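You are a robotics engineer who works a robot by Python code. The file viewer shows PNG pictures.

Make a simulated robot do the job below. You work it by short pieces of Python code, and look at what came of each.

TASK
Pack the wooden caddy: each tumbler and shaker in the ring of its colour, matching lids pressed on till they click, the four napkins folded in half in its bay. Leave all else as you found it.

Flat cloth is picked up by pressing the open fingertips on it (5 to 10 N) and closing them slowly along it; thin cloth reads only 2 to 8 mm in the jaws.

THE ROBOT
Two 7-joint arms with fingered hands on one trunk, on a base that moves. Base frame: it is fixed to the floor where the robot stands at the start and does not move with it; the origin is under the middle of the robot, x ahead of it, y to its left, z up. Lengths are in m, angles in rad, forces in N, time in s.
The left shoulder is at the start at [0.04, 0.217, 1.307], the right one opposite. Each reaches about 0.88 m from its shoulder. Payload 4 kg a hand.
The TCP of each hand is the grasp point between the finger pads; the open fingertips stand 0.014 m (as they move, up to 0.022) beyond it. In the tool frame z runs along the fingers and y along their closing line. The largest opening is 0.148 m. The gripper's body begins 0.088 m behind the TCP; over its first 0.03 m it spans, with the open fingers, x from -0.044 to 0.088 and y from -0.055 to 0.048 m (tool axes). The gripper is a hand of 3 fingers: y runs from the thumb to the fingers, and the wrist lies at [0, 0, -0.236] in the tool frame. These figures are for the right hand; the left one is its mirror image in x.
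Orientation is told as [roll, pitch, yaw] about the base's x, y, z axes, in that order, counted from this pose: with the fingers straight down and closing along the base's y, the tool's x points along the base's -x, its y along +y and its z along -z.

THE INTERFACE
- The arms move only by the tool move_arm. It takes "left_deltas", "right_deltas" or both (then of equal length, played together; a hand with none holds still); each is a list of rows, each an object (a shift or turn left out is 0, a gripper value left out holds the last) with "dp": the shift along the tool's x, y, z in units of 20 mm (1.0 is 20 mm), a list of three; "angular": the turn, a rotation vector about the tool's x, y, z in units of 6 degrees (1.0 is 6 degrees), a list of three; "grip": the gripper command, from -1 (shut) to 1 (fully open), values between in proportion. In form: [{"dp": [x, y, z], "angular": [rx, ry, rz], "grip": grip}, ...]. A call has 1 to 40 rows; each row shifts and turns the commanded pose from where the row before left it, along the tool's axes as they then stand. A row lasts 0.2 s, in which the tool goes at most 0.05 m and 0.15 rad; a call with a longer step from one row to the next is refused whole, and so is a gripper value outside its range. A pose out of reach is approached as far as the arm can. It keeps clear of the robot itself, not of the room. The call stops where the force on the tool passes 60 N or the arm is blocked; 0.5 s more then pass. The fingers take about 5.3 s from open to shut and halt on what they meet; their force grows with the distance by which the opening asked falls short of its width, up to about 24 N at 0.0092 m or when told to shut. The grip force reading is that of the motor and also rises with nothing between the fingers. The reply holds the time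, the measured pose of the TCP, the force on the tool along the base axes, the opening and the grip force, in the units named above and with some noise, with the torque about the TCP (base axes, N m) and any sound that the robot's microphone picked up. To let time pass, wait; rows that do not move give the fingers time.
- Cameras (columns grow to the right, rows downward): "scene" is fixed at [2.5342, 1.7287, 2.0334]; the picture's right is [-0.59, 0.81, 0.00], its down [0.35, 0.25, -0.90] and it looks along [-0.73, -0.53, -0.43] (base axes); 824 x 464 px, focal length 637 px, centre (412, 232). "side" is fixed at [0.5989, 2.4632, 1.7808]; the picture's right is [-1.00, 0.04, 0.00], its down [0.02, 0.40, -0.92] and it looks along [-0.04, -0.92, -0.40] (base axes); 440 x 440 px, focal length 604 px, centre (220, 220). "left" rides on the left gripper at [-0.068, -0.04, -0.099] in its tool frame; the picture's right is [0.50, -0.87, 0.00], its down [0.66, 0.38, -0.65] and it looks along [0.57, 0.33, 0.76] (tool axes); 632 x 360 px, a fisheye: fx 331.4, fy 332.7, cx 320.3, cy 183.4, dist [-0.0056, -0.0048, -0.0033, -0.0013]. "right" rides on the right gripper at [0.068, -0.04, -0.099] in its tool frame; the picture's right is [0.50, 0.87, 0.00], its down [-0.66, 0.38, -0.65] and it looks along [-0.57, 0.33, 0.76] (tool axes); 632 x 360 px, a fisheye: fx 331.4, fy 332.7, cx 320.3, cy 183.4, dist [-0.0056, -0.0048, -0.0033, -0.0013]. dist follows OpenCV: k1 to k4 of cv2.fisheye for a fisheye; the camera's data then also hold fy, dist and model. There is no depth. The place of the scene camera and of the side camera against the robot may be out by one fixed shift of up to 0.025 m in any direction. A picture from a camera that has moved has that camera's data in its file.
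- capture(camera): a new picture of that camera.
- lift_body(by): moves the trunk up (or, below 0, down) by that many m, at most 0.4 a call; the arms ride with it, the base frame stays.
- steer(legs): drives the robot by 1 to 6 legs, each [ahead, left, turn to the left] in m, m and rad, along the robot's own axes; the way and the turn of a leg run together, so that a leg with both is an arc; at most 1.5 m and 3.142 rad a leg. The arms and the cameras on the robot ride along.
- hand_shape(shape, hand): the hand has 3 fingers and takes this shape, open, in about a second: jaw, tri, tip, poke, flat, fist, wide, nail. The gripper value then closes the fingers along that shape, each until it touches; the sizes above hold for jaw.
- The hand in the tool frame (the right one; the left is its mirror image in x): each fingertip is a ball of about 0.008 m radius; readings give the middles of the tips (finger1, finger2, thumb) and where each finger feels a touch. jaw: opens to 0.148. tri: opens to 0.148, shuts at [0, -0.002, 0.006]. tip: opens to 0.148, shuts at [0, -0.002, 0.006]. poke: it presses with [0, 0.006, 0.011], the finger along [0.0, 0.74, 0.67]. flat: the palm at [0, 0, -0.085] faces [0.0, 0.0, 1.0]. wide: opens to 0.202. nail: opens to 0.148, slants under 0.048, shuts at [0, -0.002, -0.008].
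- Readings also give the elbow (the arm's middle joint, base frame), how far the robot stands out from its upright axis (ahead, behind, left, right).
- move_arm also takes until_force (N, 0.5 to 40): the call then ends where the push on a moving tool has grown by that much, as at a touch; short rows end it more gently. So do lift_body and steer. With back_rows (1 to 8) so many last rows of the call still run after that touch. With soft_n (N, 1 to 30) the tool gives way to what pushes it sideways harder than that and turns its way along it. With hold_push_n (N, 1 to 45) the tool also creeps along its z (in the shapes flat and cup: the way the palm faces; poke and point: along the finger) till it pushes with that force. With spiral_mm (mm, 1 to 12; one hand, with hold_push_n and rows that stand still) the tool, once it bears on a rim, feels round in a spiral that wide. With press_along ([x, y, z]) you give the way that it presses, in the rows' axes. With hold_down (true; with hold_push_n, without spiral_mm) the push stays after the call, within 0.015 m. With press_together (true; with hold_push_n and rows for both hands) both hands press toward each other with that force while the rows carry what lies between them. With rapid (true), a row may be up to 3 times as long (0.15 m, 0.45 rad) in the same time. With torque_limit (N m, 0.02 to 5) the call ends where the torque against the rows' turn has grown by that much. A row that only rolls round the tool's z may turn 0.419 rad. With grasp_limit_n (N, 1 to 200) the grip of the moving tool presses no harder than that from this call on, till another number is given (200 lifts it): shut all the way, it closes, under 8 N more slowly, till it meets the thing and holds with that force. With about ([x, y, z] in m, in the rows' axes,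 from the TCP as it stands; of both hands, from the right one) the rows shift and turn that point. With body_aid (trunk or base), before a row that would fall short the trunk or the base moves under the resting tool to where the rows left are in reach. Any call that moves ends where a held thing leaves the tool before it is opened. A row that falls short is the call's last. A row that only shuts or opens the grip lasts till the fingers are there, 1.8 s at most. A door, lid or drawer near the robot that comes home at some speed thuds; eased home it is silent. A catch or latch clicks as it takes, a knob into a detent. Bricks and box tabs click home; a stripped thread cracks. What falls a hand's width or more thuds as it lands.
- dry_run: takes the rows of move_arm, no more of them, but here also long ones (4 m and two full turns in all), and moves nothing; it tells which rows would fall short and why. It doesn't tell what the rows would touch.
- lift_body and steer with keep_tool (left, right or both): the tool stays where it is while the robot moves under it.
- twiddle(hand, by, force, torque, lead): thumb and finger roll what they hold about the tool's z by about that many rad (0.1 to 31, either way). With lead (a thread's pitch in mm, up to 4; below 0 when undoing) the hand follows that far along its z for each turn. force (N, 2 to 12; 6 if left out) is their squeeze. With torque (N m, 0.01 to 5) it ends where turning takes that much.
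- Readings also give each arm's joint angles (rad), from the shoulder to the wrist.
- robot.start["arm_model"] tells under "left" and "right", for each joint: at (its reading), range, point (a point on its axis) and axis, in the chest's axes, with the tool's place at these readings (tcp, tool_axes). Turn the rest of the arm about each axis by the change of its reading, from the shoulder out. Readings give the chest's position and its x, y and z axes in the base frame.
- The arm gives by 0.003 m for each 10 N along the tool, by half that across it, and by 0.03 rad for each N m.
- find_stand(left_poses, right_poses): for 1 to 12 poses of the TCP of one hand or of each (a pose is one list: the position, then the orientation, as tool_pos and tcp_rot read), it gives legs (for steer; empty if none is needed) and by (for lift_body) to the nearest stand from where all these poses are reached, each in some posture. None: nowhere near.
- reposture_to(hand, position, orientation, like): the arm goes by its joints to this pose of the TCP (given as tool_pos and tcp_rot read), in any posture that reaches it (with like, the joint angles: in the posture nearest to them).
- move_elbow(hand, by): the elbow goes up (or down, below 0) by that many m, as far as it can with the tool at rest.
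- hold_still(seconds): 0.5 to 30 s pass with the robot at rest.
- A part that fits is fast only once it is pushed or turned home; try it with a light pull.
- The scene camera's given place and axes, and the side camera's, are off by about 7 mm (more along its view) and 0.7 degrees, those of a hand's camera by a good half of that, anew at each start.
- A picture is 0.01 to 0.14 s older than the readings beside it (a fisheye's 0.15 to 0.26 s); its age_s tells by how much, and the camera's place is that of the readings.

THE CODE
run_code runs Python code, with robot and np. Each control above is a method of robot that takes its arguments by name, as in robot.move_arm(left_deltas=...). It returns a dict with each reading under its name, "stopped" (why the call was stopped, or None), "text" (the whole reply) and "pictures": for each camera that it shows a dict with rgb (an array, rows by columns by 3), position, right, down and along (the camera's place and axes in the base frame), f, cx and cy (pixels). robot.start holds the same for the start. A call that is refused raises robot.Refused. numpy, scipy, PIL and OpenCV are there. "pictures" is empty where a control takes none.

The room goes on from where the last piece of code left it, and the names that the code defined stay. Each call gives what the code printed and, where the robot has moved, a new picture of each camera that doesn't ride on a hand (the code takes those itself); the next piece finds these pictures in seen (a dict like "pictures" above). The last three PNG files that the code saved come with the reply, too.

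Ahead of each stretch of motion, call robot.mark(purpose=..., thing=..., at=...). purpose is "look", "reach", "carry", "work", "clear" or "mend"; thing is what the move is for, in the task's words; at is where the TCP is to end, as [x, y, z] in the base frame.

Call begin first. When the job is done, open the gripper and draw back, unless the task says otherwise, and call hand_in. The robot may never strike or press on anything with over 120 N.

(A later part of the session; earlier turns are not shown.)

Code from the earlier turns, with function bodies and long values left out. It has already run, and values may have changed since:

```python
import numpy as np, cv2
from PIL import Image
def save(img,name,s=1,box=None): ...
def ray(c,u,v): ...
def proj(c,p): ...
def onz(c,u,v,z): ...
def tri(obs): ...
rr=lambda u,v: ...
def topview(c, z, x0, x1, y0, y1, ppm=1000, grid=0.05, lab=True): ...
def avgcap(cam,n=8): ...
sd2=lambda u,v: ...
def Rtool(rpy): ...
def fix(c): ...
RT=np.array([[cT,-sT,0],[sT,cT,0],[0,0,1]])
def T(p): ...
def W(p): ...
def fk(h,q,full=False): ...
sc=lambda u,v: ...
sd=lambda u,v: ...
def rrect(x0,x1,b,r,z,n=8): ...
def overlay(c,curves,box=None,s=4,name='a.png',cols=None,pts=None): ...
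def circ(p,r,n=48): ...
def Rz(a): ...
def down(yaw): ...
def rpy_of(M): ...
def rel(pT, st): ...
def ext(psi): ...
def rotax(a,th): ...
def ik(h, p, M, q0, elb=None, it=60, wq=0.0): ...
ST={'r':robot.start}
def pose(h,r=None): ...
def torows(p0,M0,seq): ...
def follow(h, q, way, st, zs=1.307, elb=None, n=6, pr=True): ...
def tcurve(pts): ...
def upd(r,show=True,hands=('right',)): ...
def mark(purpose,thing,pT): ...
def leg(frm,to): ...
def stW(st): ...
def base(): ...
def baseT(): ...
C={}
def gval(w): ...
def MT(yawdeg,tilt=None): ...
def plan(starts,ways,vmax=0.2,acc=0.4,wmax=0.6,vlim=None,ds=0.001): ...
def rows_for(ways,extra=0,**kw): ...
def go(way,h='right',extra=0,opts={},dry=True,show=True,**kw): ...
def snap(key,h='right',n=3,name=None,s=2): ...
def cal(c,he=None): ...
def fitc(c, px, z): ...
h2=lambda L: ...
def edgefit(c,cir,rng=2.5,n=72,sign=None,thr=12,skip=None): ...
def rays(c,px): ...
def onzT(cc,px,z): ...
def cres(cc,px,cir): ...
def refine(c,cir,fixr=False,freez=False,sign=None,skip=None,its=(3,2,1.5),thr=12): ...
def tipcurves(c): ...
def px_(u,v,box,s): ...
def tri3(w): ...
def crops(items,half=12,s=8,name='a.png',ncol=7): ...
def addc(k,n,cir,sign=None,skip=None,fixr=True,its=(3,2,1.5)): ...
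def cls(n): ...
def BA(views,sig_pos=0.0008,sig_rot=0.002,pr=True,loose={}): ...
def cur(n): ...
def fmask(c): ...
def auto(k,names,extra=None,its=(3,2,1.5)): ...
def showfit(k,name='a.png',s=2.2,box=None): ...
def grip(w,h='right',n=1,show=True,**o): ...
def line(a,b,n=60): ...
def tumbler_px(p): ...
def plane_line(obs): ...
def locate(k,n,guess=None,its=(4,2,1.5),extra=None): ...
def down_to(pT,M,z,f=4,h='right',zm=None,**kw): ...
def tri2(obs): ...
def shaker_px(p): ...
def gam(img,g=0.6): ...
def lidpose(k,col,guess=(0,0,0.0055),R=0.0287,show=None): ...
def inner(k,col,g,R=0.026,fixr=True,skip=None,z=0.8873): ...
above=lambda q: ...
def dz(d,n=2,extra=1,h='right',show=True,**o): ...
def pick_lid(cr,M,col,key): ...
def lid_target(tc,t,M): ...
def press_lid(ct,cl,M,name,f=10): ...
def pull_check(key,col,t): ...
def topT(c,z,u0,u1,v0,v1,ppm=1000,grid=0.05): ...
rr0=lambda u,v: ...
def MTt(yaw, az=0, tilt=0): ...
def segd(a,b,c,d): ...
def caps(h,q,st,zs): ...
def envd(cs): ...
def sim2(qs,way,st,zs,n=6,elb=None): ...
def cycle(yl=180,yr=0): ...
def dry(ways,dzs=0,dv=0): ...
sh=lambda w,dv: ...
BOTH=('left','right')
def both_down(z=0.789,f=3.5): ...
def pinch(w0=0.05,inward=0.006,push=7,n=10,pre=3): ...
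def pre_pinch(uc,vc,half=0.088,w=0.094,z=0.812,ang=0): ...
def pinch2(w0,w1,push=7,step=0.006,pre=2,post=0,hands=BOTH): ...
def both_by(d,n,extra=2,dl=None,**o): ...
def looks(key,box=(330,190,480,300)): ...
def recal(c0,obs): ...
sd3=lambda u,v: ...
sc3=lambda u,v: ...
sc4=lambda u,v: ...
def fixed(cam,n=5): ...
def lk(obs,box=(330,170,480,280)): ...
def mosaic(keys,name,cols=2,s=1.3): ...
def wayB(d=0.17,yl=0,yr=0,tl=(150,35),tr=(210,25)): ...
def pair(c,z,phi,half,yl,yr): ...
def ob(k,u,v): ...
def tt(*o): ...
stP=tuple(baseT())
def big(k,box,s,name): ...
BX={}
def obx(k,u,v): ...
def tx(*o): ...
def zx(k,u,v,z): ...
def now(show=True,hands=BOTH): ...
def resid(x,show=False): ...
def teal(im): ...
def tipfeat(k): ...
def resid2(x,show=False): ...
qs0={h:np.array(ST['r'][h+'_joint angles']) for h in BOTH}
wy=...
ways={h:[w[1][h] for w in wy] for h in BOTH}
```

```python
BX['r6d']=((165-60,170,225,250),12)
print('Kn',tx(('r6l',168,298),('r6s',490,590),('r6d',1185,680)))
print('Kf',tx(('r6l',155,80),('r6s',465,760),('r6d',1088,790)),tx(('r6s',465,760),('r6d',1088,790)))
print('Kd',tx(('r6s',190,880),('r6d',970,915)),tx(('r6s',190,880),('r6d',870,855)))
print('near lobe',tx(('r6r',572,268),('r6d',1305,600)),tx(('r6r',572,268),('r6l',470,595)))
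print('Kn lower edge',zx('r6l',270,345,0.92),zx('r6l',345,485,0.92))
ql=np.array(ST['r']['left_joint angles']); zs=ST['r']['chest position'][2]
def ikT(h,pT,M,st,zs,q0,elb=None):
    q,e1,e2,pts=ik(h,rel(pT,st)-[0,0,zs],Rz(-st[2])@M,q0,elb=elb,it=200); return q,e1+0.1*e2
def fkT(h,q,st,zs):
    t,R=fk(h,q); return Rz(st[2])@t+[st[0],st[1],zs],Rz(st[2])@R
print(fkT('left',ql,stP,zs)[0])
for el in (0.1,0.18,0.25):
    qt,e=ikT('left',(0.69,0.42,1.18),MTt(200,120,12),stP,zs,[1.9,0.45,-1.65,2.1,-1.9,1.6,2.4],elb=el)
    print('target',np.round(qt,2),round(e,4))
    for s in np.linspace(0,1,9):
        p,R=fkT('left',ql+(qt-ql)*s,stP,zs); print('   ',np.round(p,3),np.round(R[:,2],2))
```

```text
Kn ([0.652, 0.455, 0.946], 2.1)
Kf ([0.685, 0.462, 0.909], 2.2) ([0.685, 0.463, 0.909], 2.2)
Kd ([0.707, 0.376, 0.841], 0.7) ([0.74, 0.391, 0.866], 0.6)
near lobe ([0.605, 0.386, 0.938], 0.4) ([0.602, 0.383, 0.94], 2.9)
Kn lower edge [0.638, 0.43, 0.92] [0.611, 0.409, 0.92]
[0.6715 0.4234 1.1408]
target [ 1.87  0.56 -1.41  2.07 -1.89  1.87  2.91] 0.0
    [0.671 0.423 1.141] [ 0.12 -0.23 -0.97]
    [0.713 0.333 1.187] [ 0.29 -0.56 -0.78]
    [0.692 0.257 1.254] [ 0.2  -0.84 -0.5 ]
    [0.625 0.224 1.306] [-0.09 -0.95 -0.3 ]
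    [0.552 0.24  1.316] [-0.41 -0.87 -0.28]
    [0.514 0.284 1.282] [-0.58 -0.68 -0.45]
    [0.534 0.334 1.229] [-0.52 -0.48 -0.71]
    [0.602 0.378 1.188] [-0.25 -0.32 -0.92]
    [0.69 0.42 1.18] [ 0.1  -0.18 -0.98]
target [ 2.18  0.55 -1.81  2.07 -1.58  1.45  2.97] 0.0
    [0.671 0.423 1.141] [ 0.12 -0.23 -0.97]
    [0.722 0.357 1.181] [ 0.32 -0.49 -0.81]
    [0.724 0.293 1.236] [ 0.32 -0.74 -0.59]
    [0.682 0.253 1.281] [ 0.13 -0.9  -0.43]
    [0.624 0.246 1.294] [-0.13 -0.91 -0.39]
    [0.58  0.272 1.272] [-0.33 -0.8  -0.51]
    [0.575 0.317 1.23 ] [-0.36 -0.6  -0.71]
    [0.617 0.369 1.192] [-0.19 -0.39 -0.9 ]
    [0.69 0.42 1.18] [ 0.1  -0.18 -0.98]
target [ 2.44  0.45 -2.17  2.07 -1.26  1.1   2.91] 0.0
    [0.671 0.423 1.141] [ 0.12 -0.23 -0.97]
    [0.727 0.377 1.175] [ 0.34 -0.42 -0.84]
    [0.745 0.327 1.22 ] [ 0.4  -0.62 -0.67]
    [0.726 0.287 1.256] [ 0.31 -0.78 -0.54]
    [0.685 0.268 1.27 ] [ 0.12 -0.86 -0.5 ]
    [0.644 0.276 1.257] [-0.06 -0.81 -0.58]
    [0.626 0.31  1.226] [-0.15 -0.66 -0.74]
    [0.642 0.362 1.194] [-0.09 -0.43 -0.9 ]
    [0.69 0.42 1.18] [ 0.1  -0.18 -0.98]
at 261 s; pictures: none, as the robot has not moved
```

```python
stQ=(0.284,0.58,stP[2])
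qr=np.array(ST['r']['right_joint angles'])
qr2,e=ikT('right',T(pose('right')[0]),RT.T@pose('right')[1],stQ,zs,qr); print('right kept',np.round(qr2,2),e)
for tgt,el in (((0.84,0.64,1.18),0.15),((0.84,0.64,1.18),0.22),((0.80,0.64,1.18),0.2)):
    qt,e=ikT('left',tgt,MTt(205,140,15),stQ,zs,[1.9,0.45,-1.65,2.1,-1.9,1.6,2.4],elb=el)
    print('target',np.round(qt,2),round(e,4),[np.round(fkT('left',ql+(qt-ql)*s,stQ,zs)[0],2).tolist() for s in np.linspace(0,1,7)])
qt,e=ikT('left',(0.84,0.64,1.18),MTt(205,140,15),stQ,zs,[1.9,0.45,-1.65,2.1,-1.9,1.6,2.4],elb=0.18)
L0=((0.84,0.64,1.18),MTt(205,140,15))
for yr in (30,-30,-90):
  print('=== yr',yr)
  wy=[('pre',{'left':L0,'right':((0.74,0.53,1.01),MTt(yr,220,65))}),
    ('grasp',{'left':L0,'right':((0.82,0.60,0.99),MTt(yr,220,65))}),
    ('mid',{'left':((0.92,0.66,1.14),MTt(70,150,25)),'right':((0.76,0.60,1.06),MTt(yr-15,215,45))}),
    ('high',{'left':((1.02,0.68,1.10),MTt(-55,155,35)),'right':((0.815,0.68,1.10),MTt(yr-30,210,25))}),
    ('S',{'left':((1.02,0.57,0.91),MTt(-55,155,38)),'right':((0.815,0.57,0.91),MTt(yr-30,210,22))}),
    ('end',{'left':((1.02,0.66,0.82),MTt(-55,155,40)),'right':((0.815,0.66,0.82),MTt(yr-30,210,20))})]
  sim2({'left':qt,'right':qr2},wy,stQ,zs)
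```

```text
right kept [ 0.24  0.74  0.27  1.62  2.75 -2.43 -1.43] 8.156202852444822e-11
target [ 2.05  0.44 -1.84  1.57 -1.69  1.52  2.67] 0.0 [[0.67, 0.64, 1.14], [0.76, 0.55, 1.21], [0.76, 0.47, 1.29], [0.72, 0.45, 1.31], [0.7, 0.48, 1.27], [0.75, 0.54, 1.21], [0.84, 0.64, 1.18]]
target [ 2.29  0.32 -2.27  1.57 -1.22  1.16  2.63] 0.0 [[0.67, 0.64, 1.14], [0.77, 0.58, 1.19], [0.8, 0.52, 1.25], [0.79, 0.48, 1.28], [0.77, 0.49, 1.25], [0.78, 0.55, 1.21], [0.84, 0.64, 1.18]]
target [ 2.23  0.43 -2.06  1.75 -1.48  1.29  2.81] 0.0 [[0.67, 0.64, 1.14], [0.76, 0.57, 1.2], [0.77, 0.5, 1.26], [0.73, 0.47, 1.29], [0.7, 0.49, 1.26], [0.72, 0.55, 1.2], [0.8, 0.64, 1.18]]
=== yr 30
pre arms 0.162 fing-fing
    left  [ 2.15  0.4  -2.02  1.57 -1.51  1.37  2.68] err 0.000 mg 0.33(j7) elb [0.63 0.9  1.44] 0.286 fing-rail
    right [ 0.13 -0.39  0.13  2.39  1.18 -2.1  -1.41] err 0.000 mg 0.01(j2) elb [0.39 0.49 0.93] 0.121 fore-table
grasp arms 0.122 fing-fing
    left  [ 2.15  0.4  -2.02  1.57 -1.51  1.37  2.68] err 0.000 mg 0.33(j7) elb [0.63 0.9  1.44] 0.286 fing-rail
    right [ 0.23 -0.39 -0.04  2.04  0.84 -1.68 -1.56] err 0.000 mg 0.01(j2) elb [0.43 0.5  0.94] 0.092 cam-cup
mid arms 0.092 fing-fing
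    left  [ 2.03  0.43 -2.05  1.47 -1.62  1.13  0.35] err 0.000 mg 0.51(j3) elb [0.65 0.91 1.4 ] 0.205 fing-rail
    right [ 0.49 -0.38 -0.31  2.25  1.34 -2.85 -0.14] err 0.013 mg 0.01(j6) elb [0.5  0.5  0.97] 0.109 up-table
high arms 0.054 wr-hand
    left  [ 1.86  0.37 -2.07  1.16 -1.6   0.88 -1.95] err 0.000 mg 0.49(j3) elb [0.67 0.89 1.35] 0.117 fing-rail
    right [ 1.11 -0.21 -0.73  1.59  1.83 -2.82  0.74] err 0.000 mg 0.04(j6) elb [0.64 0.45 1.12] 0.151 up-table
S arms 0.04 wr-hand
    left  [ 1.5   0.09 -2.14  0.91 -1.86  0.57 -1.53] err 0.000 mg 0.42(j3) elb [0.69 0.79 1.22] 0.022 fing-rail
    right [ 0.62 -0.05 -0.54  1.71  1.18 -2.38 -0.03] err 0.000 mg 0.35(j2) elb [0.55 0.39 0.98] 0.05 fing-cup
end arms 0.031 wr-hand
    left  [ 1.32  0.22 -2.13  0.82 -1.83  0.34 -1.63] err 0.000 mg 0.44(j3) elb [0.68 0.84 1.15] 0.022 fing-rail
    right [ 0.63 -0.16 -0.75  1.33  0.84 -1.88 -0.2 ] err 0.000 mg 0.24(j2) elb [0.55 0.43 0.98] 0.044 hand-table
=== yr -30
pre arms 0.162 fing-fing
    left  [ 2.15  0.4  -2.02  1.57 -1.51  1.37  2.68] err 0.000 mg 0.33(j7) elb [0.63 0.9  1.44] 0.286 fing-rail
    right [ 0.12 -0.25  0.02  2.39  1.15 -1.99 -0.27] err 0.000 mg 0.12(j4) elb [0.39 0.45 0.91] 0.129 fing-cup
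grasp arms 0.122 fing-fing
    left  [ 2.15  0.4  -2.02  1.57 -1.51  1.37  2.68] err 0.000 mg 0.33(j7) elb [0.63 0.9  1.44] 0.286 fing-rail
    right [ 0.23 -0.39 -0.05  2.04  0.84 -1.68 -0.51] err 0.000 mg 0.02(j2) elb [0.43 0.5  0.94] 0.108 fing-cup
mid arms 0.092 fing-fing
    left  [ 2.03  0.43 -2.05  1.47 -1.62  1.13  0.35] err 0.000 mg 0.51(j3) elb [0.65 0.91 1.4 ] 0.205 fing-rail
    right [ 0.49 -0.38 -0.31  2.25  1.34 -2.85  0.91] err 0.013 mg 0.01(j6) elb [0.5  0.5  0.97] 0.109 up-table
high arms 0.054 wr-hand
    left  [ 1.86  0.37 -2.07  1.16 -1.6   0.88 -1.95] err 0.000 mg 0.49(j3) elb [0.67 0.89 1.35] 0.117 fing-rail
    right [ 1.11 -0.21 -0.73  1.59  1.82 -2.82  1.78] err 0.000 mg 0.04(j6) elb [0.64 0.45 1.12] 0.151 up-table
S arms 0.04 wr-hand
    left  [ 1.5   0.09 -2.14  0.91 -1.86  0.57 -1.53] err 0.000 mg 0.42(j3) elb [0.69 0.79 1.22] 0.022 fing-rail
    right [ 0.62 -0.05 -0.54  1.71  1.18 -2.38  1.02] err 0.000 mg 0.35(j2) elb [0.55 0.39 0.98] 0.05 fing-cup
end arms 0.031 wr-hand
    left  [ 1.32  0.22 -2.13  0.82 -1.83  0.34 -1.63] err 0.000 mg 0.44(j3) elb [0.68 0.84 1.15] 0.022 fing-rail
    right [ 0.63 -0.16 -0.75  1.33  0.84 -1.88  0.85] err 0.000 mg 0.24(j2) elb [0.55 0.43 0.98] 0.044 hand-table
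=== yr -90
pre arms 0.162 fing-fing
    left  [ 2.15  0.4  -2.02  1.57 -1.51  1.37  2.68] err 0.000 mg 0.33(j7) elb [0.63 0.9  1.44] 0.286 fing-rail
    right [ 0.12 -0.11 -0.08  2.39  1.11 -1.86  0.87] err 0.000 mg 0.12(j4) elb [0.39 0.4  0.9 ] 0.127 fing-cup
grasp arms 0.122 fing-fing
    left  [ 2.15  0.4  -2.02  1.57 -1.51  1.37  2.68] err 0.000 mg 0.33(j7) elb [0.63 0.9  1.44] 0.286 fing-rail
    right [ 0.24 -0.26 -0.16  2.04  0.84 -1.61  0.66] err 0.000 mg 0.14(j2) elb [0.43 0.46 0.92] 0.108 fing-cup
mid arms 0.092 fing-fing
    left  [ 2.03  0.43 -2.05  1.47 -1.62  1.13  0.35] err 0.000 mg 0.51(j3) elb [0.65 0.91 1.4 ] 0.205 fing-rail
    right [ 0.49 -0.38 -0.31  2.25  1.34 -2.85  1.95] err 0.013 mg 0.01(j6) elb [0.5  0.5  0.97] 0.109 up-table
high arms 0.044 fore-cam
    left  [ 1.86  0.37 -2.07  1.16 -1.6   0.88 -1.95] err 0.000 mg 0.49(j3) elb [0.67 0.89 1.35] 0.117 fing-rail
    right [ 1.11 -0.21 -0.73  1.59  1.82 -2.82  2.83] err 0.000 mg 0.04(j6) elb [0.64 0.45 1.12] 0.151 up-table
S arms 0.039 wr-cam
    left  [ 1.5   0.09 -2.14  0.91 -1.86  0.57 -1.53] err 0.000 mg 0.42(j3) elb [0.69 0.79 1.22] 0.022 fing-rail
    right [ 0.62 -0.05 -0.54  1.71  1.18 -2.38  2.06] err 0.000 mg 0.35(j2) elb [0.55 0.39 0.98] 0.05 fing-cup
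end arms 0.028 wr-cam
    left  [ 1.32  0.22 -2.13  0.82 -1.83  0.34 -1.63] err 0.000 mg 0.44(j3) elb [0.68 0.84 1.15] 0.022 fing-rail
    right [ 0.63 -0.16 -0.75  1.33  0.84 -1.88  1.9 ] err 0.000 mg 0.24(j2) elb [0.55 0.43 0.98] 0.044 hand-table
at 261 s; pictures: none, as the robot has not moved
```

```python
mark('carry','red napkin',(0.68,0.64,1.14))
lg=leg(base(),stW(stQ)); print(lg)
upd(robot.steer(legs=[lg],keep_tool='right'),True,BOTH); print(baseT())
```

```text
[-0.006629217153051173, 0.2177822551800902, 0.0]
t 266.1 stopped: None | base [0.2036, 0.6087, 0.114] chest z 1.2587
  left T [0.6794 0.6382 1.1401] rpy [-14.    5.6  47.3] F [0.9, -0.2, -0.2] M [0.03, 0.11, -0.02] w 0.0 gf 9.9 q [2.477, 0.429, -2.321, 2.222, 2.304, -0.813, -2.306] elb [0.56 0.92 1.51]
  right T [0.6659 0.2347 0.9892] rpy [ 36.6 -51.6  42.1] F [1.1, -3.5, -2.3] M [0.66, 0.14, 0.14] w 0.052 gf 0.0 q [0.209, 0.74, 0.284, 1.648, 2.754, -2.424, -1.424] elb [0.4  0.1  1.01]
  extra {'stops so far': '1, the hardest at 64 N'}
[ 0.2883  0.5734 -0.0291]
at 266 s; pictures: scene, side
```

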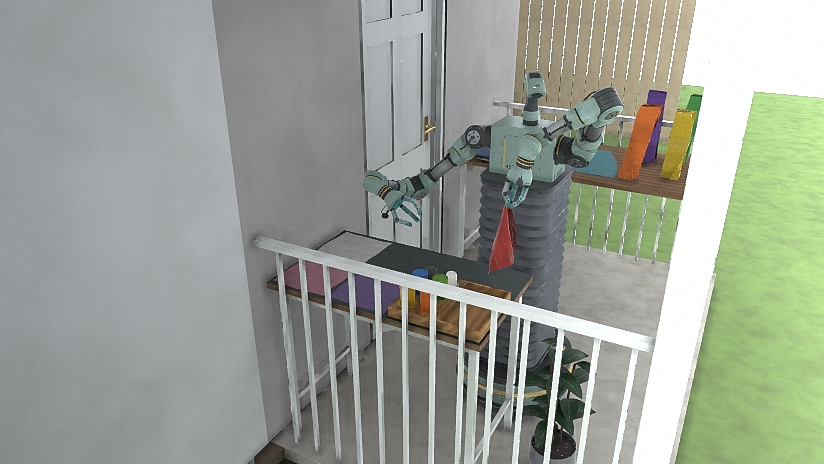

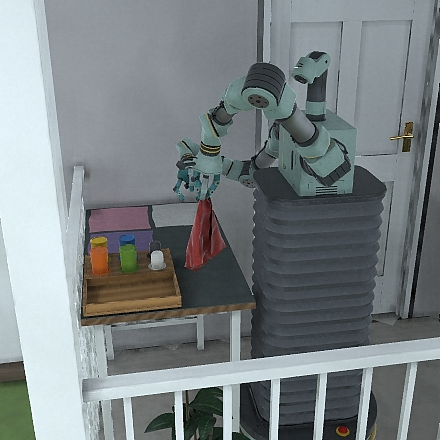

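```python
stQ=tuple(baseT()); zs=ST['r']['chest position'][2]; ql=np.array(ST['r']['left_joint angles'])
pT=(0.85,0.66,1.19); M=MTt(212,140,15)
qt,e=ikT('left',pT,M,stQ,zs,[1.9,0.45,-1.65,2.1,-1.9,1.6,2.4],elb=0.17)
print(np.round(qt,2),e,[np.round(fkT('left',ql+(qt-ql)*s,stQ,zs)[0],2).tolist() for s in np.linspace(0,1,7)])
rp=[float(x) for x in rpy_of(RT@M)]; assert np.allclose(Rtool(rp),RT@M,atol=1e-6)
mark('carry','red napkin',pT)
upd(robot.reposture_to(hand='left',position=[float(x) for x in W(pT)],orientation=rp,like=[float(x) for x in qt]),True,BOTH)
```

```text
[ 2.13  0.47 -1.96  1.55 -1.57  1.46  2.72] 4.755596241324326e-09 [[0.68, 0.64, 1.14], [0.77, 0.55, 1.21], [0.78, 0.48, 1.28], [0.75, 0.46, 1.31], [0.73, 0.49, 1.28], [0.77, 0.56, 1.22], [0.85, 0.66, 1.19]]
Traceback (most recent call last):
  File "code117", line 7, in <module>
    upd(robot.reposture_to(hand='left',position=[float(x) for x in W(pT)],orientation=rp,like=[float(x) for x in qt]),True,BOTH)
        ~~~~~~~~~~~~~~~~~~^^^^^^^^^^^^^^^^^^^^^^^^^^^^^^^^^^^^^^^^^^^^^^^^^^^^^^^^^^^^^^^^^^^^^^^^^^^^^^^^^^^^^^^^^^^
Refused: it found no way there; nothing moved
at 267 s; pictures: scene, side
```

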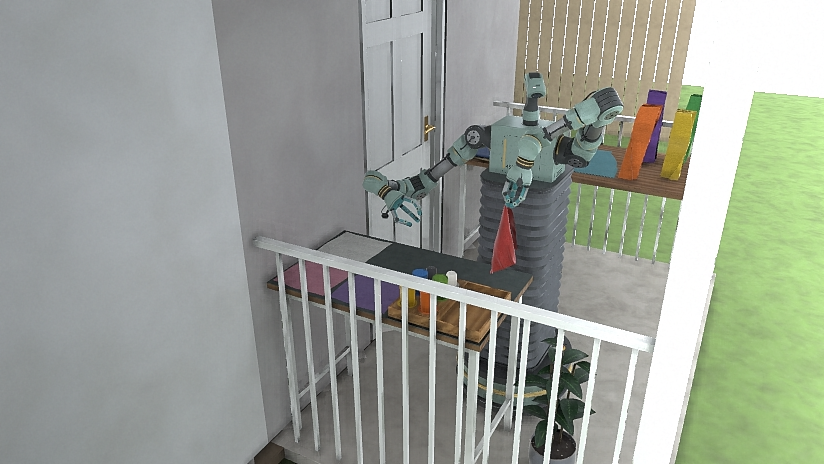

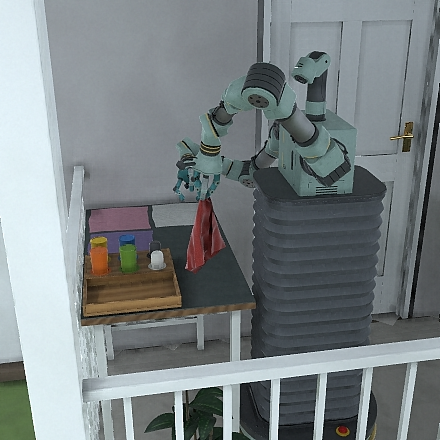

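```python
def swing(qa,qb,h='left'):
    P=np.array([fkT(h,qa+(qb-qa)*s,stQ,zs)[0] for s in np.linspace(0,1,21)]); d=P[-1]-P[0]; t=np.clip((P-P[0])@d/(d@d),0,1)
    return np.linalg.norm(P-P[0]-t[:,None]*d,axis=1).max(),P[:,2].min()
for tilt in (25,35):
  for el in (0.15,0.2,0.25):
    pT=(0.86,0.63,1.19); M=MTt(212,130,tilt)
    qt,e=ikT('left',pT,M,stQ,zs,[1.9,0.45,-1.65,2.1,-1.9,1.6,2.4],elb=el); print(tilt,el,np.round(qt,2),round(e,4),np.round(swing(ql,qt),3))
pT=(0.86,0.63,1.19); M=MTt(212,130,32)
qt,e=ikT('left',pT,M,stQ,zs,[1.9,0.45,-1.65,2.1,-1.9,1.6,2.4],elb=0.18); print(np.round(qt,2),swing(ql,qt))
rp=[float(x) for x in rpy_of(RT@M)]
mark('carry','red napkin',pT)
upd(robot.reposture_to(hand='left',position=[float(x) for x in W(pT)],orientation=rp,like=[float(x) for x in qt]),True,BOTH)
```

```text
25 0.15 [ 2.07  0.52 -1.88  1.61 -1.58  1.27  2.85] 0.0 [0.224 1.141]
25 0.2 [ 2.24  0.44 -2.18  1.61 -1.26  1.02  2.8 ] 0.0 [0.184 1.141]
25 0.25 [ 2.41  0.28 -2.52  1.61 -0.77  0.78  2.58] 0.0 [0.131 1.141]
35 0.15 [ 2.1   0.61 -1.95  1.76 -1.57  0.98  2.99] 0.0017 [0.194 1.141]
35 0.2 [ 2.28  0.52 -2.25  1.76 -1.27  0.73  2.96] 0.0 [0.153 1.141]
35 0.25 [ 2.44  0.36 -2.56  1.76 -0.71  0.49  2.65] 0.0009 [0.099 1.141]
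[ 2.2   0.54 -2.1   1.72 -1.4   0.92  2.94] (np.float64(0.17997081696875558), np.float64(1.140548469148755))
Traceback (most recent call last):
  File "code118", line 12, in <module>
    upd(robot.reposture_to(hand='left',position=[float(x) for x in W(pT)],orientation=rp,like=[float(x) for x in qt]),True,BOTH)
        ~~~~~~~~~~~~~~~~~~^^^^^^^^^^^^^^^^^^^^^^^^^^^^^^^^^^^^^^^^^^^^^^^^^^^^^^^^^^^^^^^^^^^^^^^^^^^^^^^^^^^^^^^^^^^
Refused: it found no way there; nothing moved
at 267 s; pictures: scene, side
```

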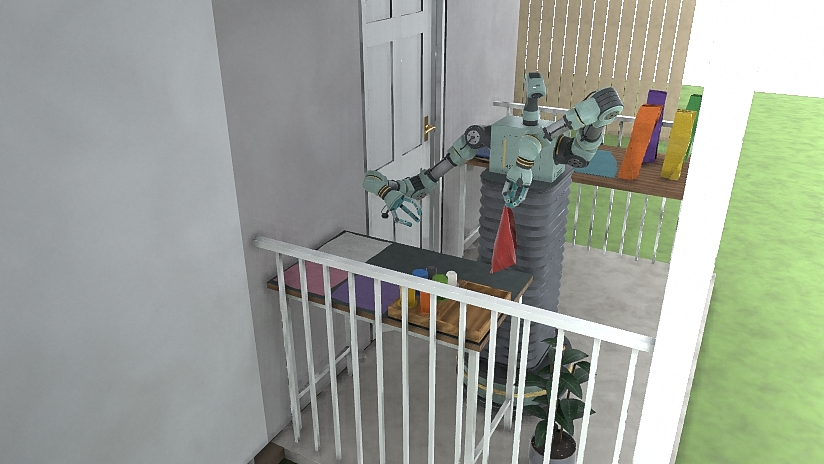

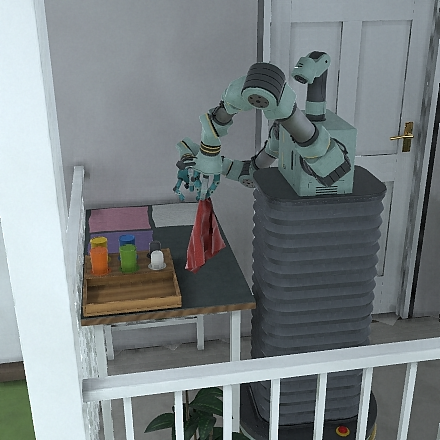

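```python
done=False
for yaw,tilt,el in ((205,28,0.23),(195,30,0.23),(180,32,0.23)):
    pT=(0.86,0.63,1.19); M=MTt(yaw,130,tilt)
    qt,e=ikT('left',pT,M,stQ,zs,[1.9,0.45,-1.65,2.1,-1.9,1.6,2.4],elb=el); print(yaw,np.round(qt,2),np.round(swing(ql,qt),3))
    try:
        upd(robot.reposture_to(hand='left',position=[float(x) for x in W(pT)],orientation=[float(x) for x in rpy_of(RT@M)],like=[float(x) for x in qt]),True,BOTH); done=True; break
    except robot.Refused as ex: print('refused',ex)
```

```text
205 [ 2.36  0.38 -2.39  1.66 -1.    0.79  2.62] [0.145 1.141]
refused it found no way there; nothing moved
195 [ 2.36  0.4  -2.4   1.69 -1.    0.73  2.48] [0.14  1.141]
refused it found no way there; nothing moved
180 [ 2.37  0.41 -2.41  1.72 -1.    0.67  2.24] [0.133 1.141]
refused it found no way there; nothing moved
at 267 s; pictures: scene, side
```

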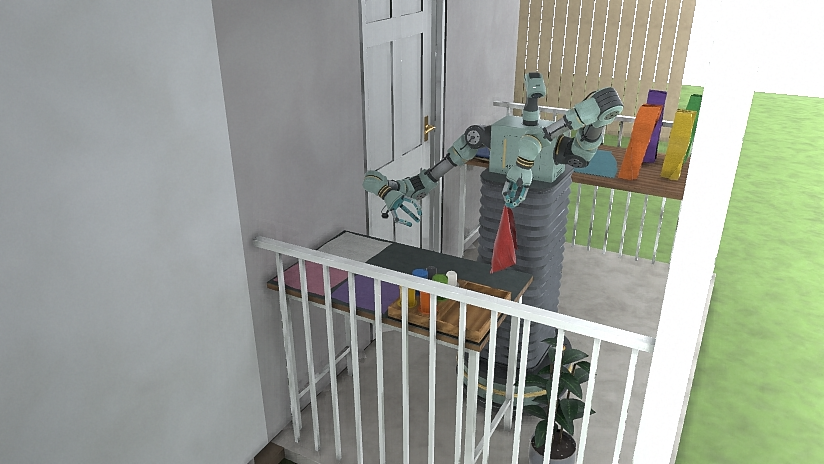

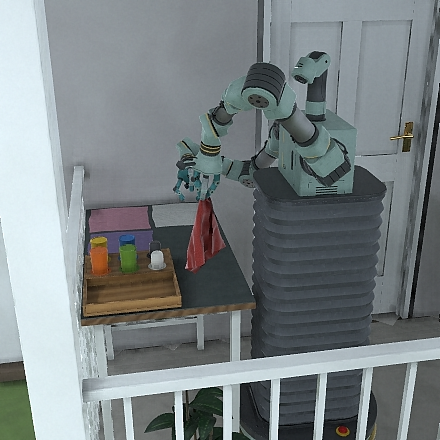

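```python
qs0={h:np.array(ST['r'][h+'_joint angles']) for h in BOTH}
def wayC(yr=30,dz_=0,ltilt=(100,20),rt=(222,45)):
    L0=((0.82,0.66,1.19),MTt(225,125,15))
    return [('pre',{'left':L0,'right':((0.76,0.49,1.04),MTt(yr,240,60))}),
    ('grasp',{'left':L0,'right':((0.82,0.61,0.99),MTt(yr,240,60))}),
    ('mid',{'left':((0.81,0.70,1.14),MTt(175,115,18)),'right':((0.92,0.60,1.06),MTt(yr+50,235,52))}),
    ('high',{'left':((0.815,0.68,1.10),MTt(120,*ltilt)),'right':((1.02,0.68,1.10),MTt(yr+110,*rt))}),
    ('S',{'left':((0.815,0.57,0.91),MTt(120,*ltilt)),'right':((1.02,0.57,0.91),MTt(yr+110,*rt))}),
    ('end',{'left':((0.815,0.66,0.82),MTt(120,*ltilt)),'right':((1.02,0.66,0.82),MTt(yr+110,*rt))})]
wy=wayC(); sim2(qs0,wy,stQ,zs)
print(dry({h:[w[1][h] for w in wy] for h in BOTH})[:700])
```

```text
pre arms 0.173 fing-fing
    left  [ 2.46  0.28 -2.54  1.65  2.85 -1.    0.14] err 0.002 mg 0.01(j5) elb [0.58 0.87 1.52] 0.306 fing-rail
    right [ 0.4   0.12  0.01  2.2   1.76 -2.16 -0.74] err 0.000 mg 0.32(j4) elb [0.49 0.3  0.94] 0.096 up-table
grasp arms 0.129 fing-fing
    left  [ 2.46  0.28 -2.54  1.65  2.85 -1.    0.14] err 0.000 mg 0.01(j5) elb [0.58 0.87 1.52] 0.306 fing-rail
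    right [ 0.41 -0.26 -0.04  1.88  1.26 -1.99 -1.14] err 0.000 mg 0.14(j2) elb [0.49 0.44 0.95] 0.091 cam-cup
mid arms 0.085 fing-fing
    left  [ 2.29  0.55 -2.35  1.77  2.51 -1.02 -0.55] err 0.000 mg 0.22(j3) elb [0.59 0.95 1.46] 0.281 fing-rail
    right [ 0.8  -0.14 -0.18  1.55  1.24 -1.95 -1.86] err 0.000 mg 0.27(j2) elb [0.6  0.4  1.03] 0.099 cam-cup
high arms 0.059 fing-fing
    left  [ 2.02  0.62 -2.07  1.7   2.4  -1.17 -1.39] err 0.000 mg 0.46(j5) elb [0.63 0.97 1.38] 0.251 fing-rail
    right [ 1.27 -0.2  -0.58  0.82  1.06 -1.44 -2.99] err 0.001 mg 0.01(j7) elb [0.67 0.43 1.18] 0.113 fing-rail
S arms 0.064 fing-hand
    left  [ 1.66  0.31 -2.15  1.55  1.98 -0.79 -1.26] err 0.000 mg 0.42(j3) elb [0.69 0.86 1.27] 0.064 fing-cup
    right [ 1.23  0.16 -1.47  0.84  1.56 -0.69 -2.99] err 0.024 mg 0.01(j7) elb [0.66 0.32 1.14] 0.009 fing-cup
end arms 0.026 fing-fing
    left  [ 1.47  0.47 -2.16  1.48  1.9  -0.7  -1.49] err 0.000 mg 0.40(j3) elb [0.67 0.92 1.21] 0.044 hand-table
    right [ 1.05 -0.17 -1.45  0.39  1.6  -0.53 -2.86] err 0.115 mg 0.14(j7) elb [0.63 0.44 1.09] 0.001 hand-table
right hand would fall short: row 5, 6 (row 5: joint 7 at its end (1 is at the shoulder); short by 0.066 m and 0.0 rad; the last pose is in reach with the trunk moved by -0.05 m; with body_aid the robot looks for a place from which the rows are in reach)
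left fingertips at the last pose, as now bent (base frame): [[0.707, 0.77, 0.812], [0.714, 0.757, 0.816], [0.717, 0.771, 0.813]]
right fingertips at the last pose, as now bent (base frame): [[0.937, 0.776, 0.808], [0.889, 0.808, 0.801], [0.931, 0.823, 0.84]]
at 267 s; pictures: scene, side
```

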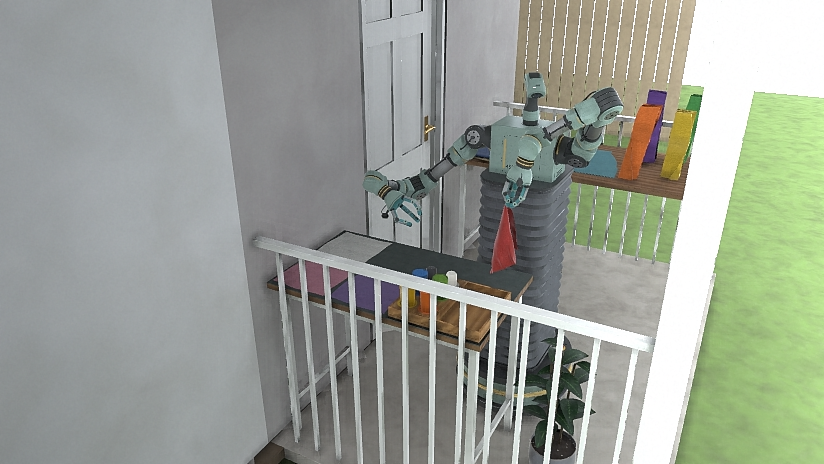

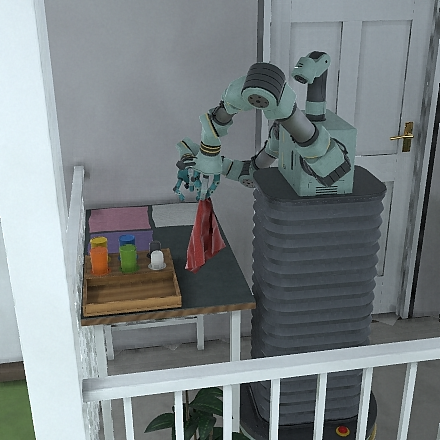

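```python
res={}
for az in (60,80,100,120,140,160):
  row=[]
  for tilt in (45,60,75):
    w=[((0.76,0.60,1.19),MTt(110,az,tilt)),((0.85,0.64,1.19),MTt(205,135,20)),((0.92,0.66,1.14),MTt(70,150,25)),((1.02,0.68,1.10),MTt(-55,155,35)),((1.02,0.66,0.83),MTt(-55,155,40))]
    t=dry({'left':w}); row.append('ok' if 'every row is in reach' in t else t.split('\n')[0][:70])
  print(az,row)
w=[((0.85,0.64,1.19),MTt(205,135,20)),((0.92,0.66,1.14),MTt(70,150,25)),((1.02,0.68,1.10),MTt(-55,155,35)),((1.02,0.66,0.83),MTt(-55,155,40))]
print(dry({'left':w})[:600])
```

```text
60 ['left hand would fall short: row 4, 5 (row 4: joint 7 at its end (1 is ', 'left hand would fall short: row 4, 5 (row 4: joint 7 at its end (1 is ', 'left hand would fall short: row 1, 4, 5 (row 1: joint 5 at its end (1 ']
80 ['left hand would fall short: row 4, 5 (row 4: joint 7 at its end (1 is ', 'left hand would fall short: row 4, 5 (row 4: joint 7 at its end (1 is ', 'left hand would fall short: row 4, 5 (row 4: joint 7 at its end (1 is ']
100 ['left hand would fall short: row 4, 5 (row 4: joint 7 at its end (1 is ', 'left hand would fall short: row 4, 5 (row 4: joint 7 at its end (1 is ', 'left hand would fall short: row 4, 5 (row 4: joint 7 at its end (1 is ']
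120 ['left hand would fall short: row 4, 5 (row 4: joint 7 at its end (1 is ', 'left hand would fall short: row 4, 5 (row 4: joint 7 at its end (1 is ', 'left hand would fall short: row 4, 5 (row 4: joint 7 at its end (1 is ']
140 ['left hand would fall short: row 4, 5 (row 4: joint 7 at its end (1 is ', 'left hand would fall short: row 4, 5 (row 4: joint 7 at its end (1 is ', 'left hand would fall short: row 1, 2, 4, 5 (row 1: joint 4 at its end ']
160 ['left hand would fall short: row 4, 5 (row 4: joint 7 at its end (1 is ', 'left hand would fall short: row 1, 4, 5 (row 1: joint 4 at its end (1 ', 'left hand would fall short: row 1, 2, 4, 5 (row 1: joint 4 at its end ']
left hand would fall short: row 3, 4 (row 3: joint 7 at its end (1 is at the shoulder); short by 0.058 m and 1.169 rad; another posture of the arm reaches the last pose; with body_aid the robot looks for a place from which the rows are in reach)
left fingertips at the last pose, as now bent (base frame): [[0.925, 0.796, 0.829], [0.92, 0.808, 0.821], [0.917, 0.794, 0.823]]
at 267 s; pictures: scene, side
```

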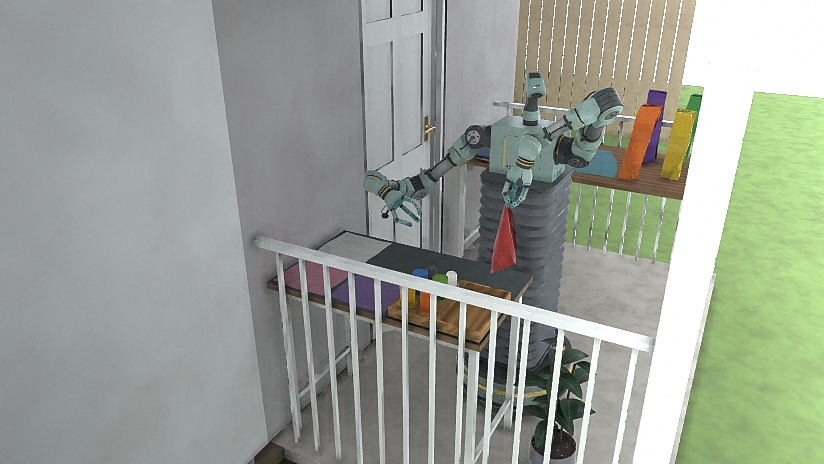

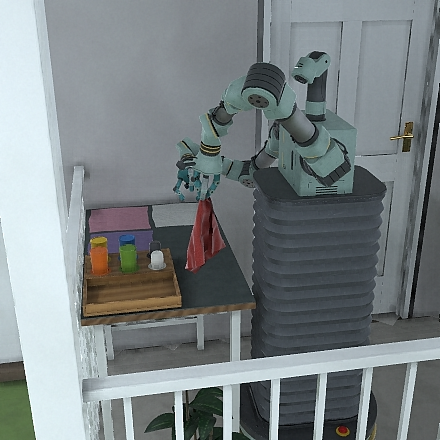

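```python
Rr=(T(pose('right')[0]),RT.T@pose('right')[1])
for az,tilt in ((120,42),(130,45),(140,45),(130,52)):
    print(az,tilt); q=sim2(qs0,[('lean',{'left':((0.85,0.63,1.21),MTt(150,az,tilt))})],stQ,zs)['left']
    qt,e=ikT('left',(0.85,0.64,1.20),MTt(205,130,33),stQ,zs,[2.3,0.45,-2.3,1.7,-1.1,0.7,2.4],elb=0.23); print('   ',np.round(qt,2),np.round(swing(q,qt),3))
    tl=[np.degrees(np.arccos(-fkT('left',q+(qt-q)*s,stQ,zs)[1][2,2])) for s in np.linspace(0,1,9)]; print('   ',np.round(tl))
```

```text
120 42
lean arms 0.313 up-up
    left  [ 2.42  0.48 -2.5   1.78  2.85 -0.49 -1.52] err 0.000 mg 0.01(j5) elb [0.57 0.93 1.49] 0.299 fing-rail
    [ 2.39  0.47 -2.38  1.77 -1.06  0.69  2.71] [0.111 1.2  ]
    [42. 47. 56. 63. 66. 63. 55. 43. 33.]
130 45
lean arms 0.313 up-up
    left  [ 2.5   0.43 -2.56  1.91  2.62 -0.23 -1.42] err 0.022 mg 0.01(j3) elb [0.56 0.92 1.51] 0.311 fing-rail
    [ 2.39  0.47 -2.38  1.77 -1.06  0.69  2.71] [0.09 1.2 ]
    [46. 53. 60. 64. 64. 59. 51. 41. 33.]
140 45
lean arms 0.313 up-up
    left  [ 2.61  0.29 -2.56  2.    2.19 -0.05 -1.02] err 0.104 mg 0.01(j3) elb [0.54 0.87 1.55] 0.319 fing-cup
    [ 2.39  0.47 -2.38  1.77 -1.06  0.69  2.71] [0.052 1.2  ]
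    [50. 56. 60. 61. 59. 54. 46. 38. 33.]
130 52
lean arms 0.313 up-up
    left  [ 2.49  0.48 -2.56  1.98  2.64 -0.03 -1.6 ] err 0.035 mg 0.01(j3) elb [0.56 0.93 1.51] 0.311 fing-rail
    [ 2.39  0.47 -2.38  1.77 -1.06  0.69  2.71] [0.083 1.2  ]
    [54. 60. 65. 67. 65. 59. 50. 40. 33.]
at 267 s; pictures: none, as the robot has not moved
```

```python
ql=np.array(ST['r']['left_joint angles']); cand=[]
for j5 in (1.6,0.8,0.0,-0.8):
  for j6 in (0.15,0.3):
    q=np.array([2.38,0.5,-2.3,1.85,j5,j6,0.0]); p,R=fkT('left',q,stQ,zs)
    tl=[np.degrees(np.arccos(-fkT('left',ql+(q-ql)*s,stQ,zs)[1][2,2])) for s in np.linspace(0,1,7)]
    print(j5,j6,np.round(p,3),np.round(R[:,2],2),np.round(swing(ql,q),3),np.round(tl))
```

```text
1.6 0.15 [0.857 0.529 1.337] [ 0.47 -0.84 -0.26] [0.035 1.141] [15. 26. 36. 46. 56. 66. 75.]
1.6 0.3 [0.847 0.517 1.364] [ 0.43 -0.89 -0.15] [0.043 1.141] [15. 27. 38. 50. 61. 71. 81.]
0.8 0.15 [0.842 0.527 1.319] [ 0.41 -0.85 -0.34] [0.038 1.141] [15. 27. 39. 50. 59. 66. 70.]
0.8 0.3 [0.816 0.514 1.329] [ 0.3  -0.91 -0.3 ] [0.046 1.141] [15. 28. 41. 52. 62. 69. 72.]
0.0 0.15 [0.841 0.537 1.297] [ 0.4  -0.81 -0.43] [0.036 1.141] [15. 30. 44. 56. 64. 66. 64.]
0.0 0.3 [0.813 0.532 1.285] [ 0.29 -0.83 -0.48] [0.039 1.141] [15. 31. 45. 57. 64. 65. 61.]
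-0.8 0.15 [0.855 0.552 1.285] [ 0.46 -0.74 -0.48] [0.032 1.141] [15. 33. 50. 62. 68. 67. 61.]
-0.8 0.3 [0.84  0.562 1.26 ] [ 0.4  -0.7  -0.59] [0.051 1.141] [15. 34. 51. 62. 65. 62. 54.]
at 267 s; pictures: none, as the robot has not moved
```

```python
done=False
for j7 in (2.0,1.0):
  for qq in ([2.3,0.62,-2.25,1.85,-1.2,0.35],[2.38,0.6,-2.3,1.85,-0.8,0.2]):
    q=np.array(qq+[j7]); p,R=fkT('left',q,stQ,zs); print(np.round(p,3),np.round(R[:,2],2),np.round(swing(ql,q),3))
    try:
        upd(robot.reposture_to(hand='left',position=[float(x) for x in W(p)],orientation=[float(x) for x in rpy_of(RT@R)],like=[float(x) for x in q]),True,BOTH); done=True; break
    except robot.Refused as ex: print('refused',ex)
  if done: break
```

```text
[0.868 0.61  1.244] [ 0.48 -0.66 -0.58] [0.092 1.141]
refused it found no way there; nothing moved
[0.865 0.593 1.291] [ 0.49 -0.73 -0.47] [0.047 1.141]
refused it found no way there; nothing moved
[0.868 0.61  1.244] [ 0.48 -0.66 -0.58] [0.092 1.141]
refused it found no way there; nothing moved
[0.865 0.593 1.291] [ 0.49 -0.73 -0.47] [0.047 1.141]
refused it found no way there; nothing moved
at 267 s; pictures: scene, side
```

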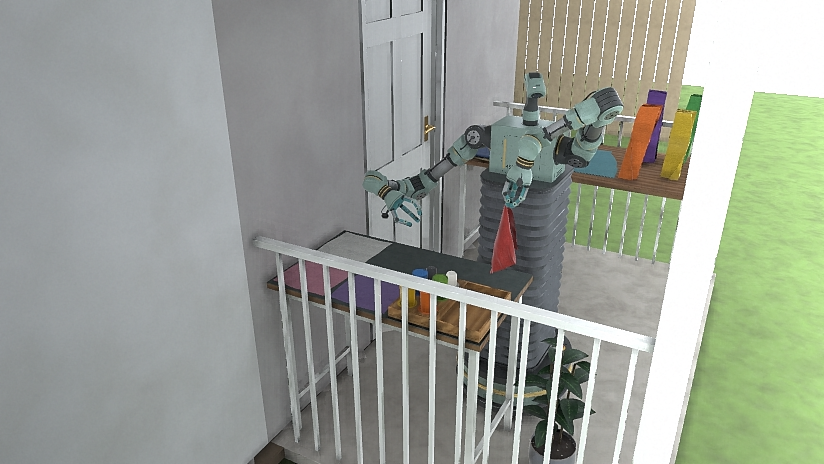

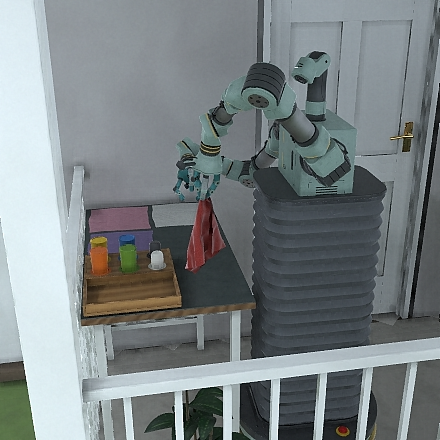

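```python
def wayD(yl=20,y1=220):
    L0=((0.84,0.66,1.19),MTt(y1,135,15))
    return [('lift',{'left':((0.74,0.65,1.19),MTt(110,125,15)),'right':((0.69,0.33,1.03),MTt(56,255,62))}),
    ('pre',{'left':L0,'right':((0.775,0.50,1.02),MTt(50,238,68))}),
    ('grasp',{'left':L0,'right':((0.835,0.61,1.00),MTt(50,238,68))}),
    ('mid',{'left':((0.92,0.68,1.15),MTt(110,145,25)),'right':((0.79,0.61,1.06),MTt(25,228,45))}),
    ('high',{'left':((1.015,0.68,1.10),MTt(yl,155,35)),'right':((0.815,0.68,1.10),MTt(0,215,20))}),
    ('S',{'left':((1.015,0.57,0.91),MTt(yl,155,38)),'right':((0.815,0.57,0.91),MTt(0,215,20))}),
    ('end',{'left':((1.015,0.66,0.82),MTt(yl,155,40)),'right':((0.815,0.66,0.82),MTt(0,215,18))})]
for yl in (10,25,40):
    wy=wayD(yl); print(yl,dry({h:[w[1][h] for w in wy] for h in BOTH}).split('left fingertips')[0])
sim2(qs0,wayD(25),stQ,zs);
```

```text
10 left hand would fall short: row 5, 6, 7 (row 5: joint 7 at its end (1 is at the shoulder); short by 0.015 m and 0.227 rad; another posture of the arm reaches the last pose; with body_aid the robot looks for a place from which the rows are in reach)

25 left hand would fall short: row 6 (row 6: joint 7 at its end (1 is at the shoulder); short by 0.193 m and 0.052 rad; another posture of the arm reaches the last pose; with body_aid the robot looks for a place from which the rows are in reach)

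40 every row is in reach

lift arms 0.304 fing-fing
    left  [ 2.62  0.3  -2.54  1.96  2.76 -0.84 -1.73] err 0.000 mg 0.03(j3) elb [0.53 0.87 1.55] 0.322 fing-cup
    right [ 0.26  0.51  0.32  2.    2.47 -2.26 -1.22] err 0.000 mg 0.40(j5) elb [0.42 0.16 0.96] 0.17 fore-table
pre arms 0.184 fing-fing
    left  [ 2.45  0.25 -2.56  1.59  2.84 -1.    0.05] err 0.001 mg 0.01(j3) elb [0.58 0.85 1.52] 0.293 fing-rail
    right [ 0.34 -0.18  0.27  2.13  1.72 -2.28 -1.4 ] err 0.000 mg 0.22(j2) elb [0.47 0.41 0.93] 0.082 up-table
grasp arms 0.128 fing-fing
    left  [ 2.45  0.25 -2.56  1.59  2.84 -1.    0.05] err 0.000 mg 0.01(j3) elb [0.58 0.85 1.52] 0.293 fing-rail
    right [ 0.39 -0.39  0.14  1.86  1.24 -1.94 -1.74] err 0.000 mg 0.01(j2) elb [0.48 0.49 0.96] 0.078 cam-cup
mid arms 0.087 fing-fing
    left  [ 2.07  0.49 -2.09  1.48  2.21 -1.11 -1.58] err 0.000 mg 0.48(j3) elb [0.64 0.93 1.41] 0.213 fing-rail
    right [ 0.56 -0.39 -0.17  2.09  1.42 -2.79 -0.38] err 0.000 mg 0.01(j2) elb [0.53 0.49 0.99] 0.097 cam-cup
high arms 0.039 wr-hand
    left  [ 1.65  0.46 -1.61  1.23  1.74 -1.2  -2.99] err 0.010 mg 0.01(j7) elb [0.68 0.91 1.28] 0.119 fing-rail
    right [ 1.17 -0.21 -0.76  1.49  1.93 -2.78  0.76] err 0.000 mg 0.08(j6) elb [0.66 0.44 1.14] 0.162 up-table
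S arms 0.032 wr-hand
    left  [ 1.34  0.19 -1.69  1.    1.29 -0.85 -2.97] err 0.000 mg 0.03(j7) elb [0.69 0.82 1.17] 0.027 fing-rail
    right [ 0.62 -0.09 -0.5   1.68  1.22 -2.45 -0.01] err 0.000 mg 0.31(j2) elb [0.55 0.4  0.98] 0.05 fing-cup
end arms 0.023 wr-hand
    left  [ 1.37  0.22 -2.26  0.9   1.36 -0.28 -2.99] err 0.001 mg 0.01(j7) elb [0.68 0.84 1.17] 0.027 fing-rail
    right [ 0.63 -0.19 -0.72  1.29  0.87 -1.91 -0.2 ] err 0.000 mg 0.21(j2) elb [0.55 0.44 0.99] 0.045 hand-table
at 267 s; pictures: scene, side
```

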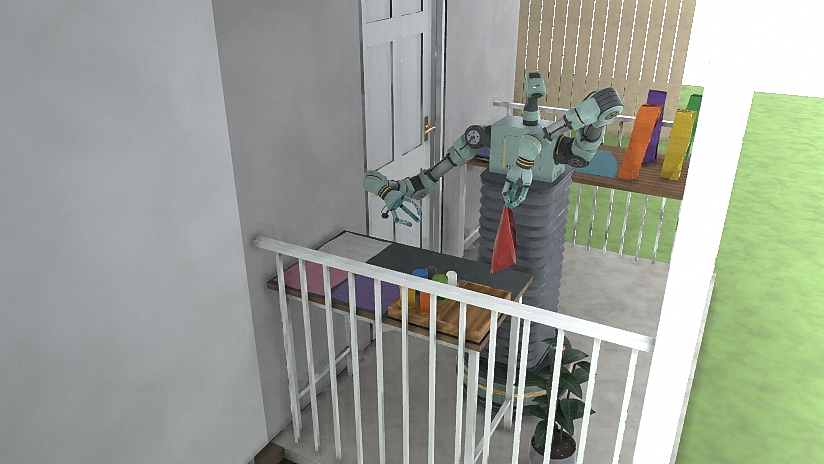

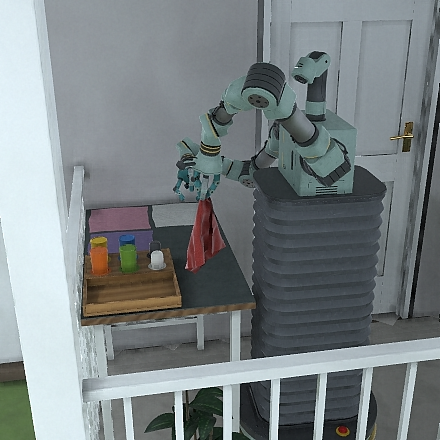

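```python
ways={'left':[((0.74,0.63,1.20),MTt(120,125,15)),((0.83,0.615,1.21),MTt(222,130,15))],
      'right':[((0.70,0.33,1.03),MTt(56,255,62)),((0.755,0.45,1.04),MTt(52,240,68))]}
mark('reach','red napkin: second corner',(0.82,0.57,1.02))
go(ways,vmax=0.15,wmax=0.65,extra=6)
upd(robot.hold_still(seconds=1.5),False)
looks('s1',box=(400,170,550,280))
```

```text
rows 31
t 273.7 stopped: None | base [0.2036, 0.6085, 0.114] chest z 1.2592
  left T [0.8304 0.6155 1.2102] rpy [  15.    -0.3 -138.3] F [0.2, 0.2, 0.1] M [-0.04, 0.02, -0.02] w 0.0 gf 10.3 q [2.239, 0.36, -2.051, 1.555, 2.538, -1.358, 0.574] elb [0.62 0.89 1.46]
  right T [0.7552 0.4505 1.0406] rpy [ 18.9 -66.7  39.6] F [-0.4, -2.1, -1.6] M [0.45, -0.1, 0.13] w 0.052 gf 0.0 q [0.319, 0.091, 0.243, 2.175, 1.915, -2.159, -1.304] elb [0.46 0.31 0.92]
  extra {'left_mean force': [0.58, 0.13, 0.24], 'right_mean force': [-0.36, -2.17, -1.6], "left joints allow a turn about the tool's z of": [4.538, -2.793], "right joints allow a turn about the tool's z of": [4.363, -1.92], 'stops so far': '1, the hardest at 64 N'}
at 276 s; pictures: scene, side, a.png, b.png, c.png
```

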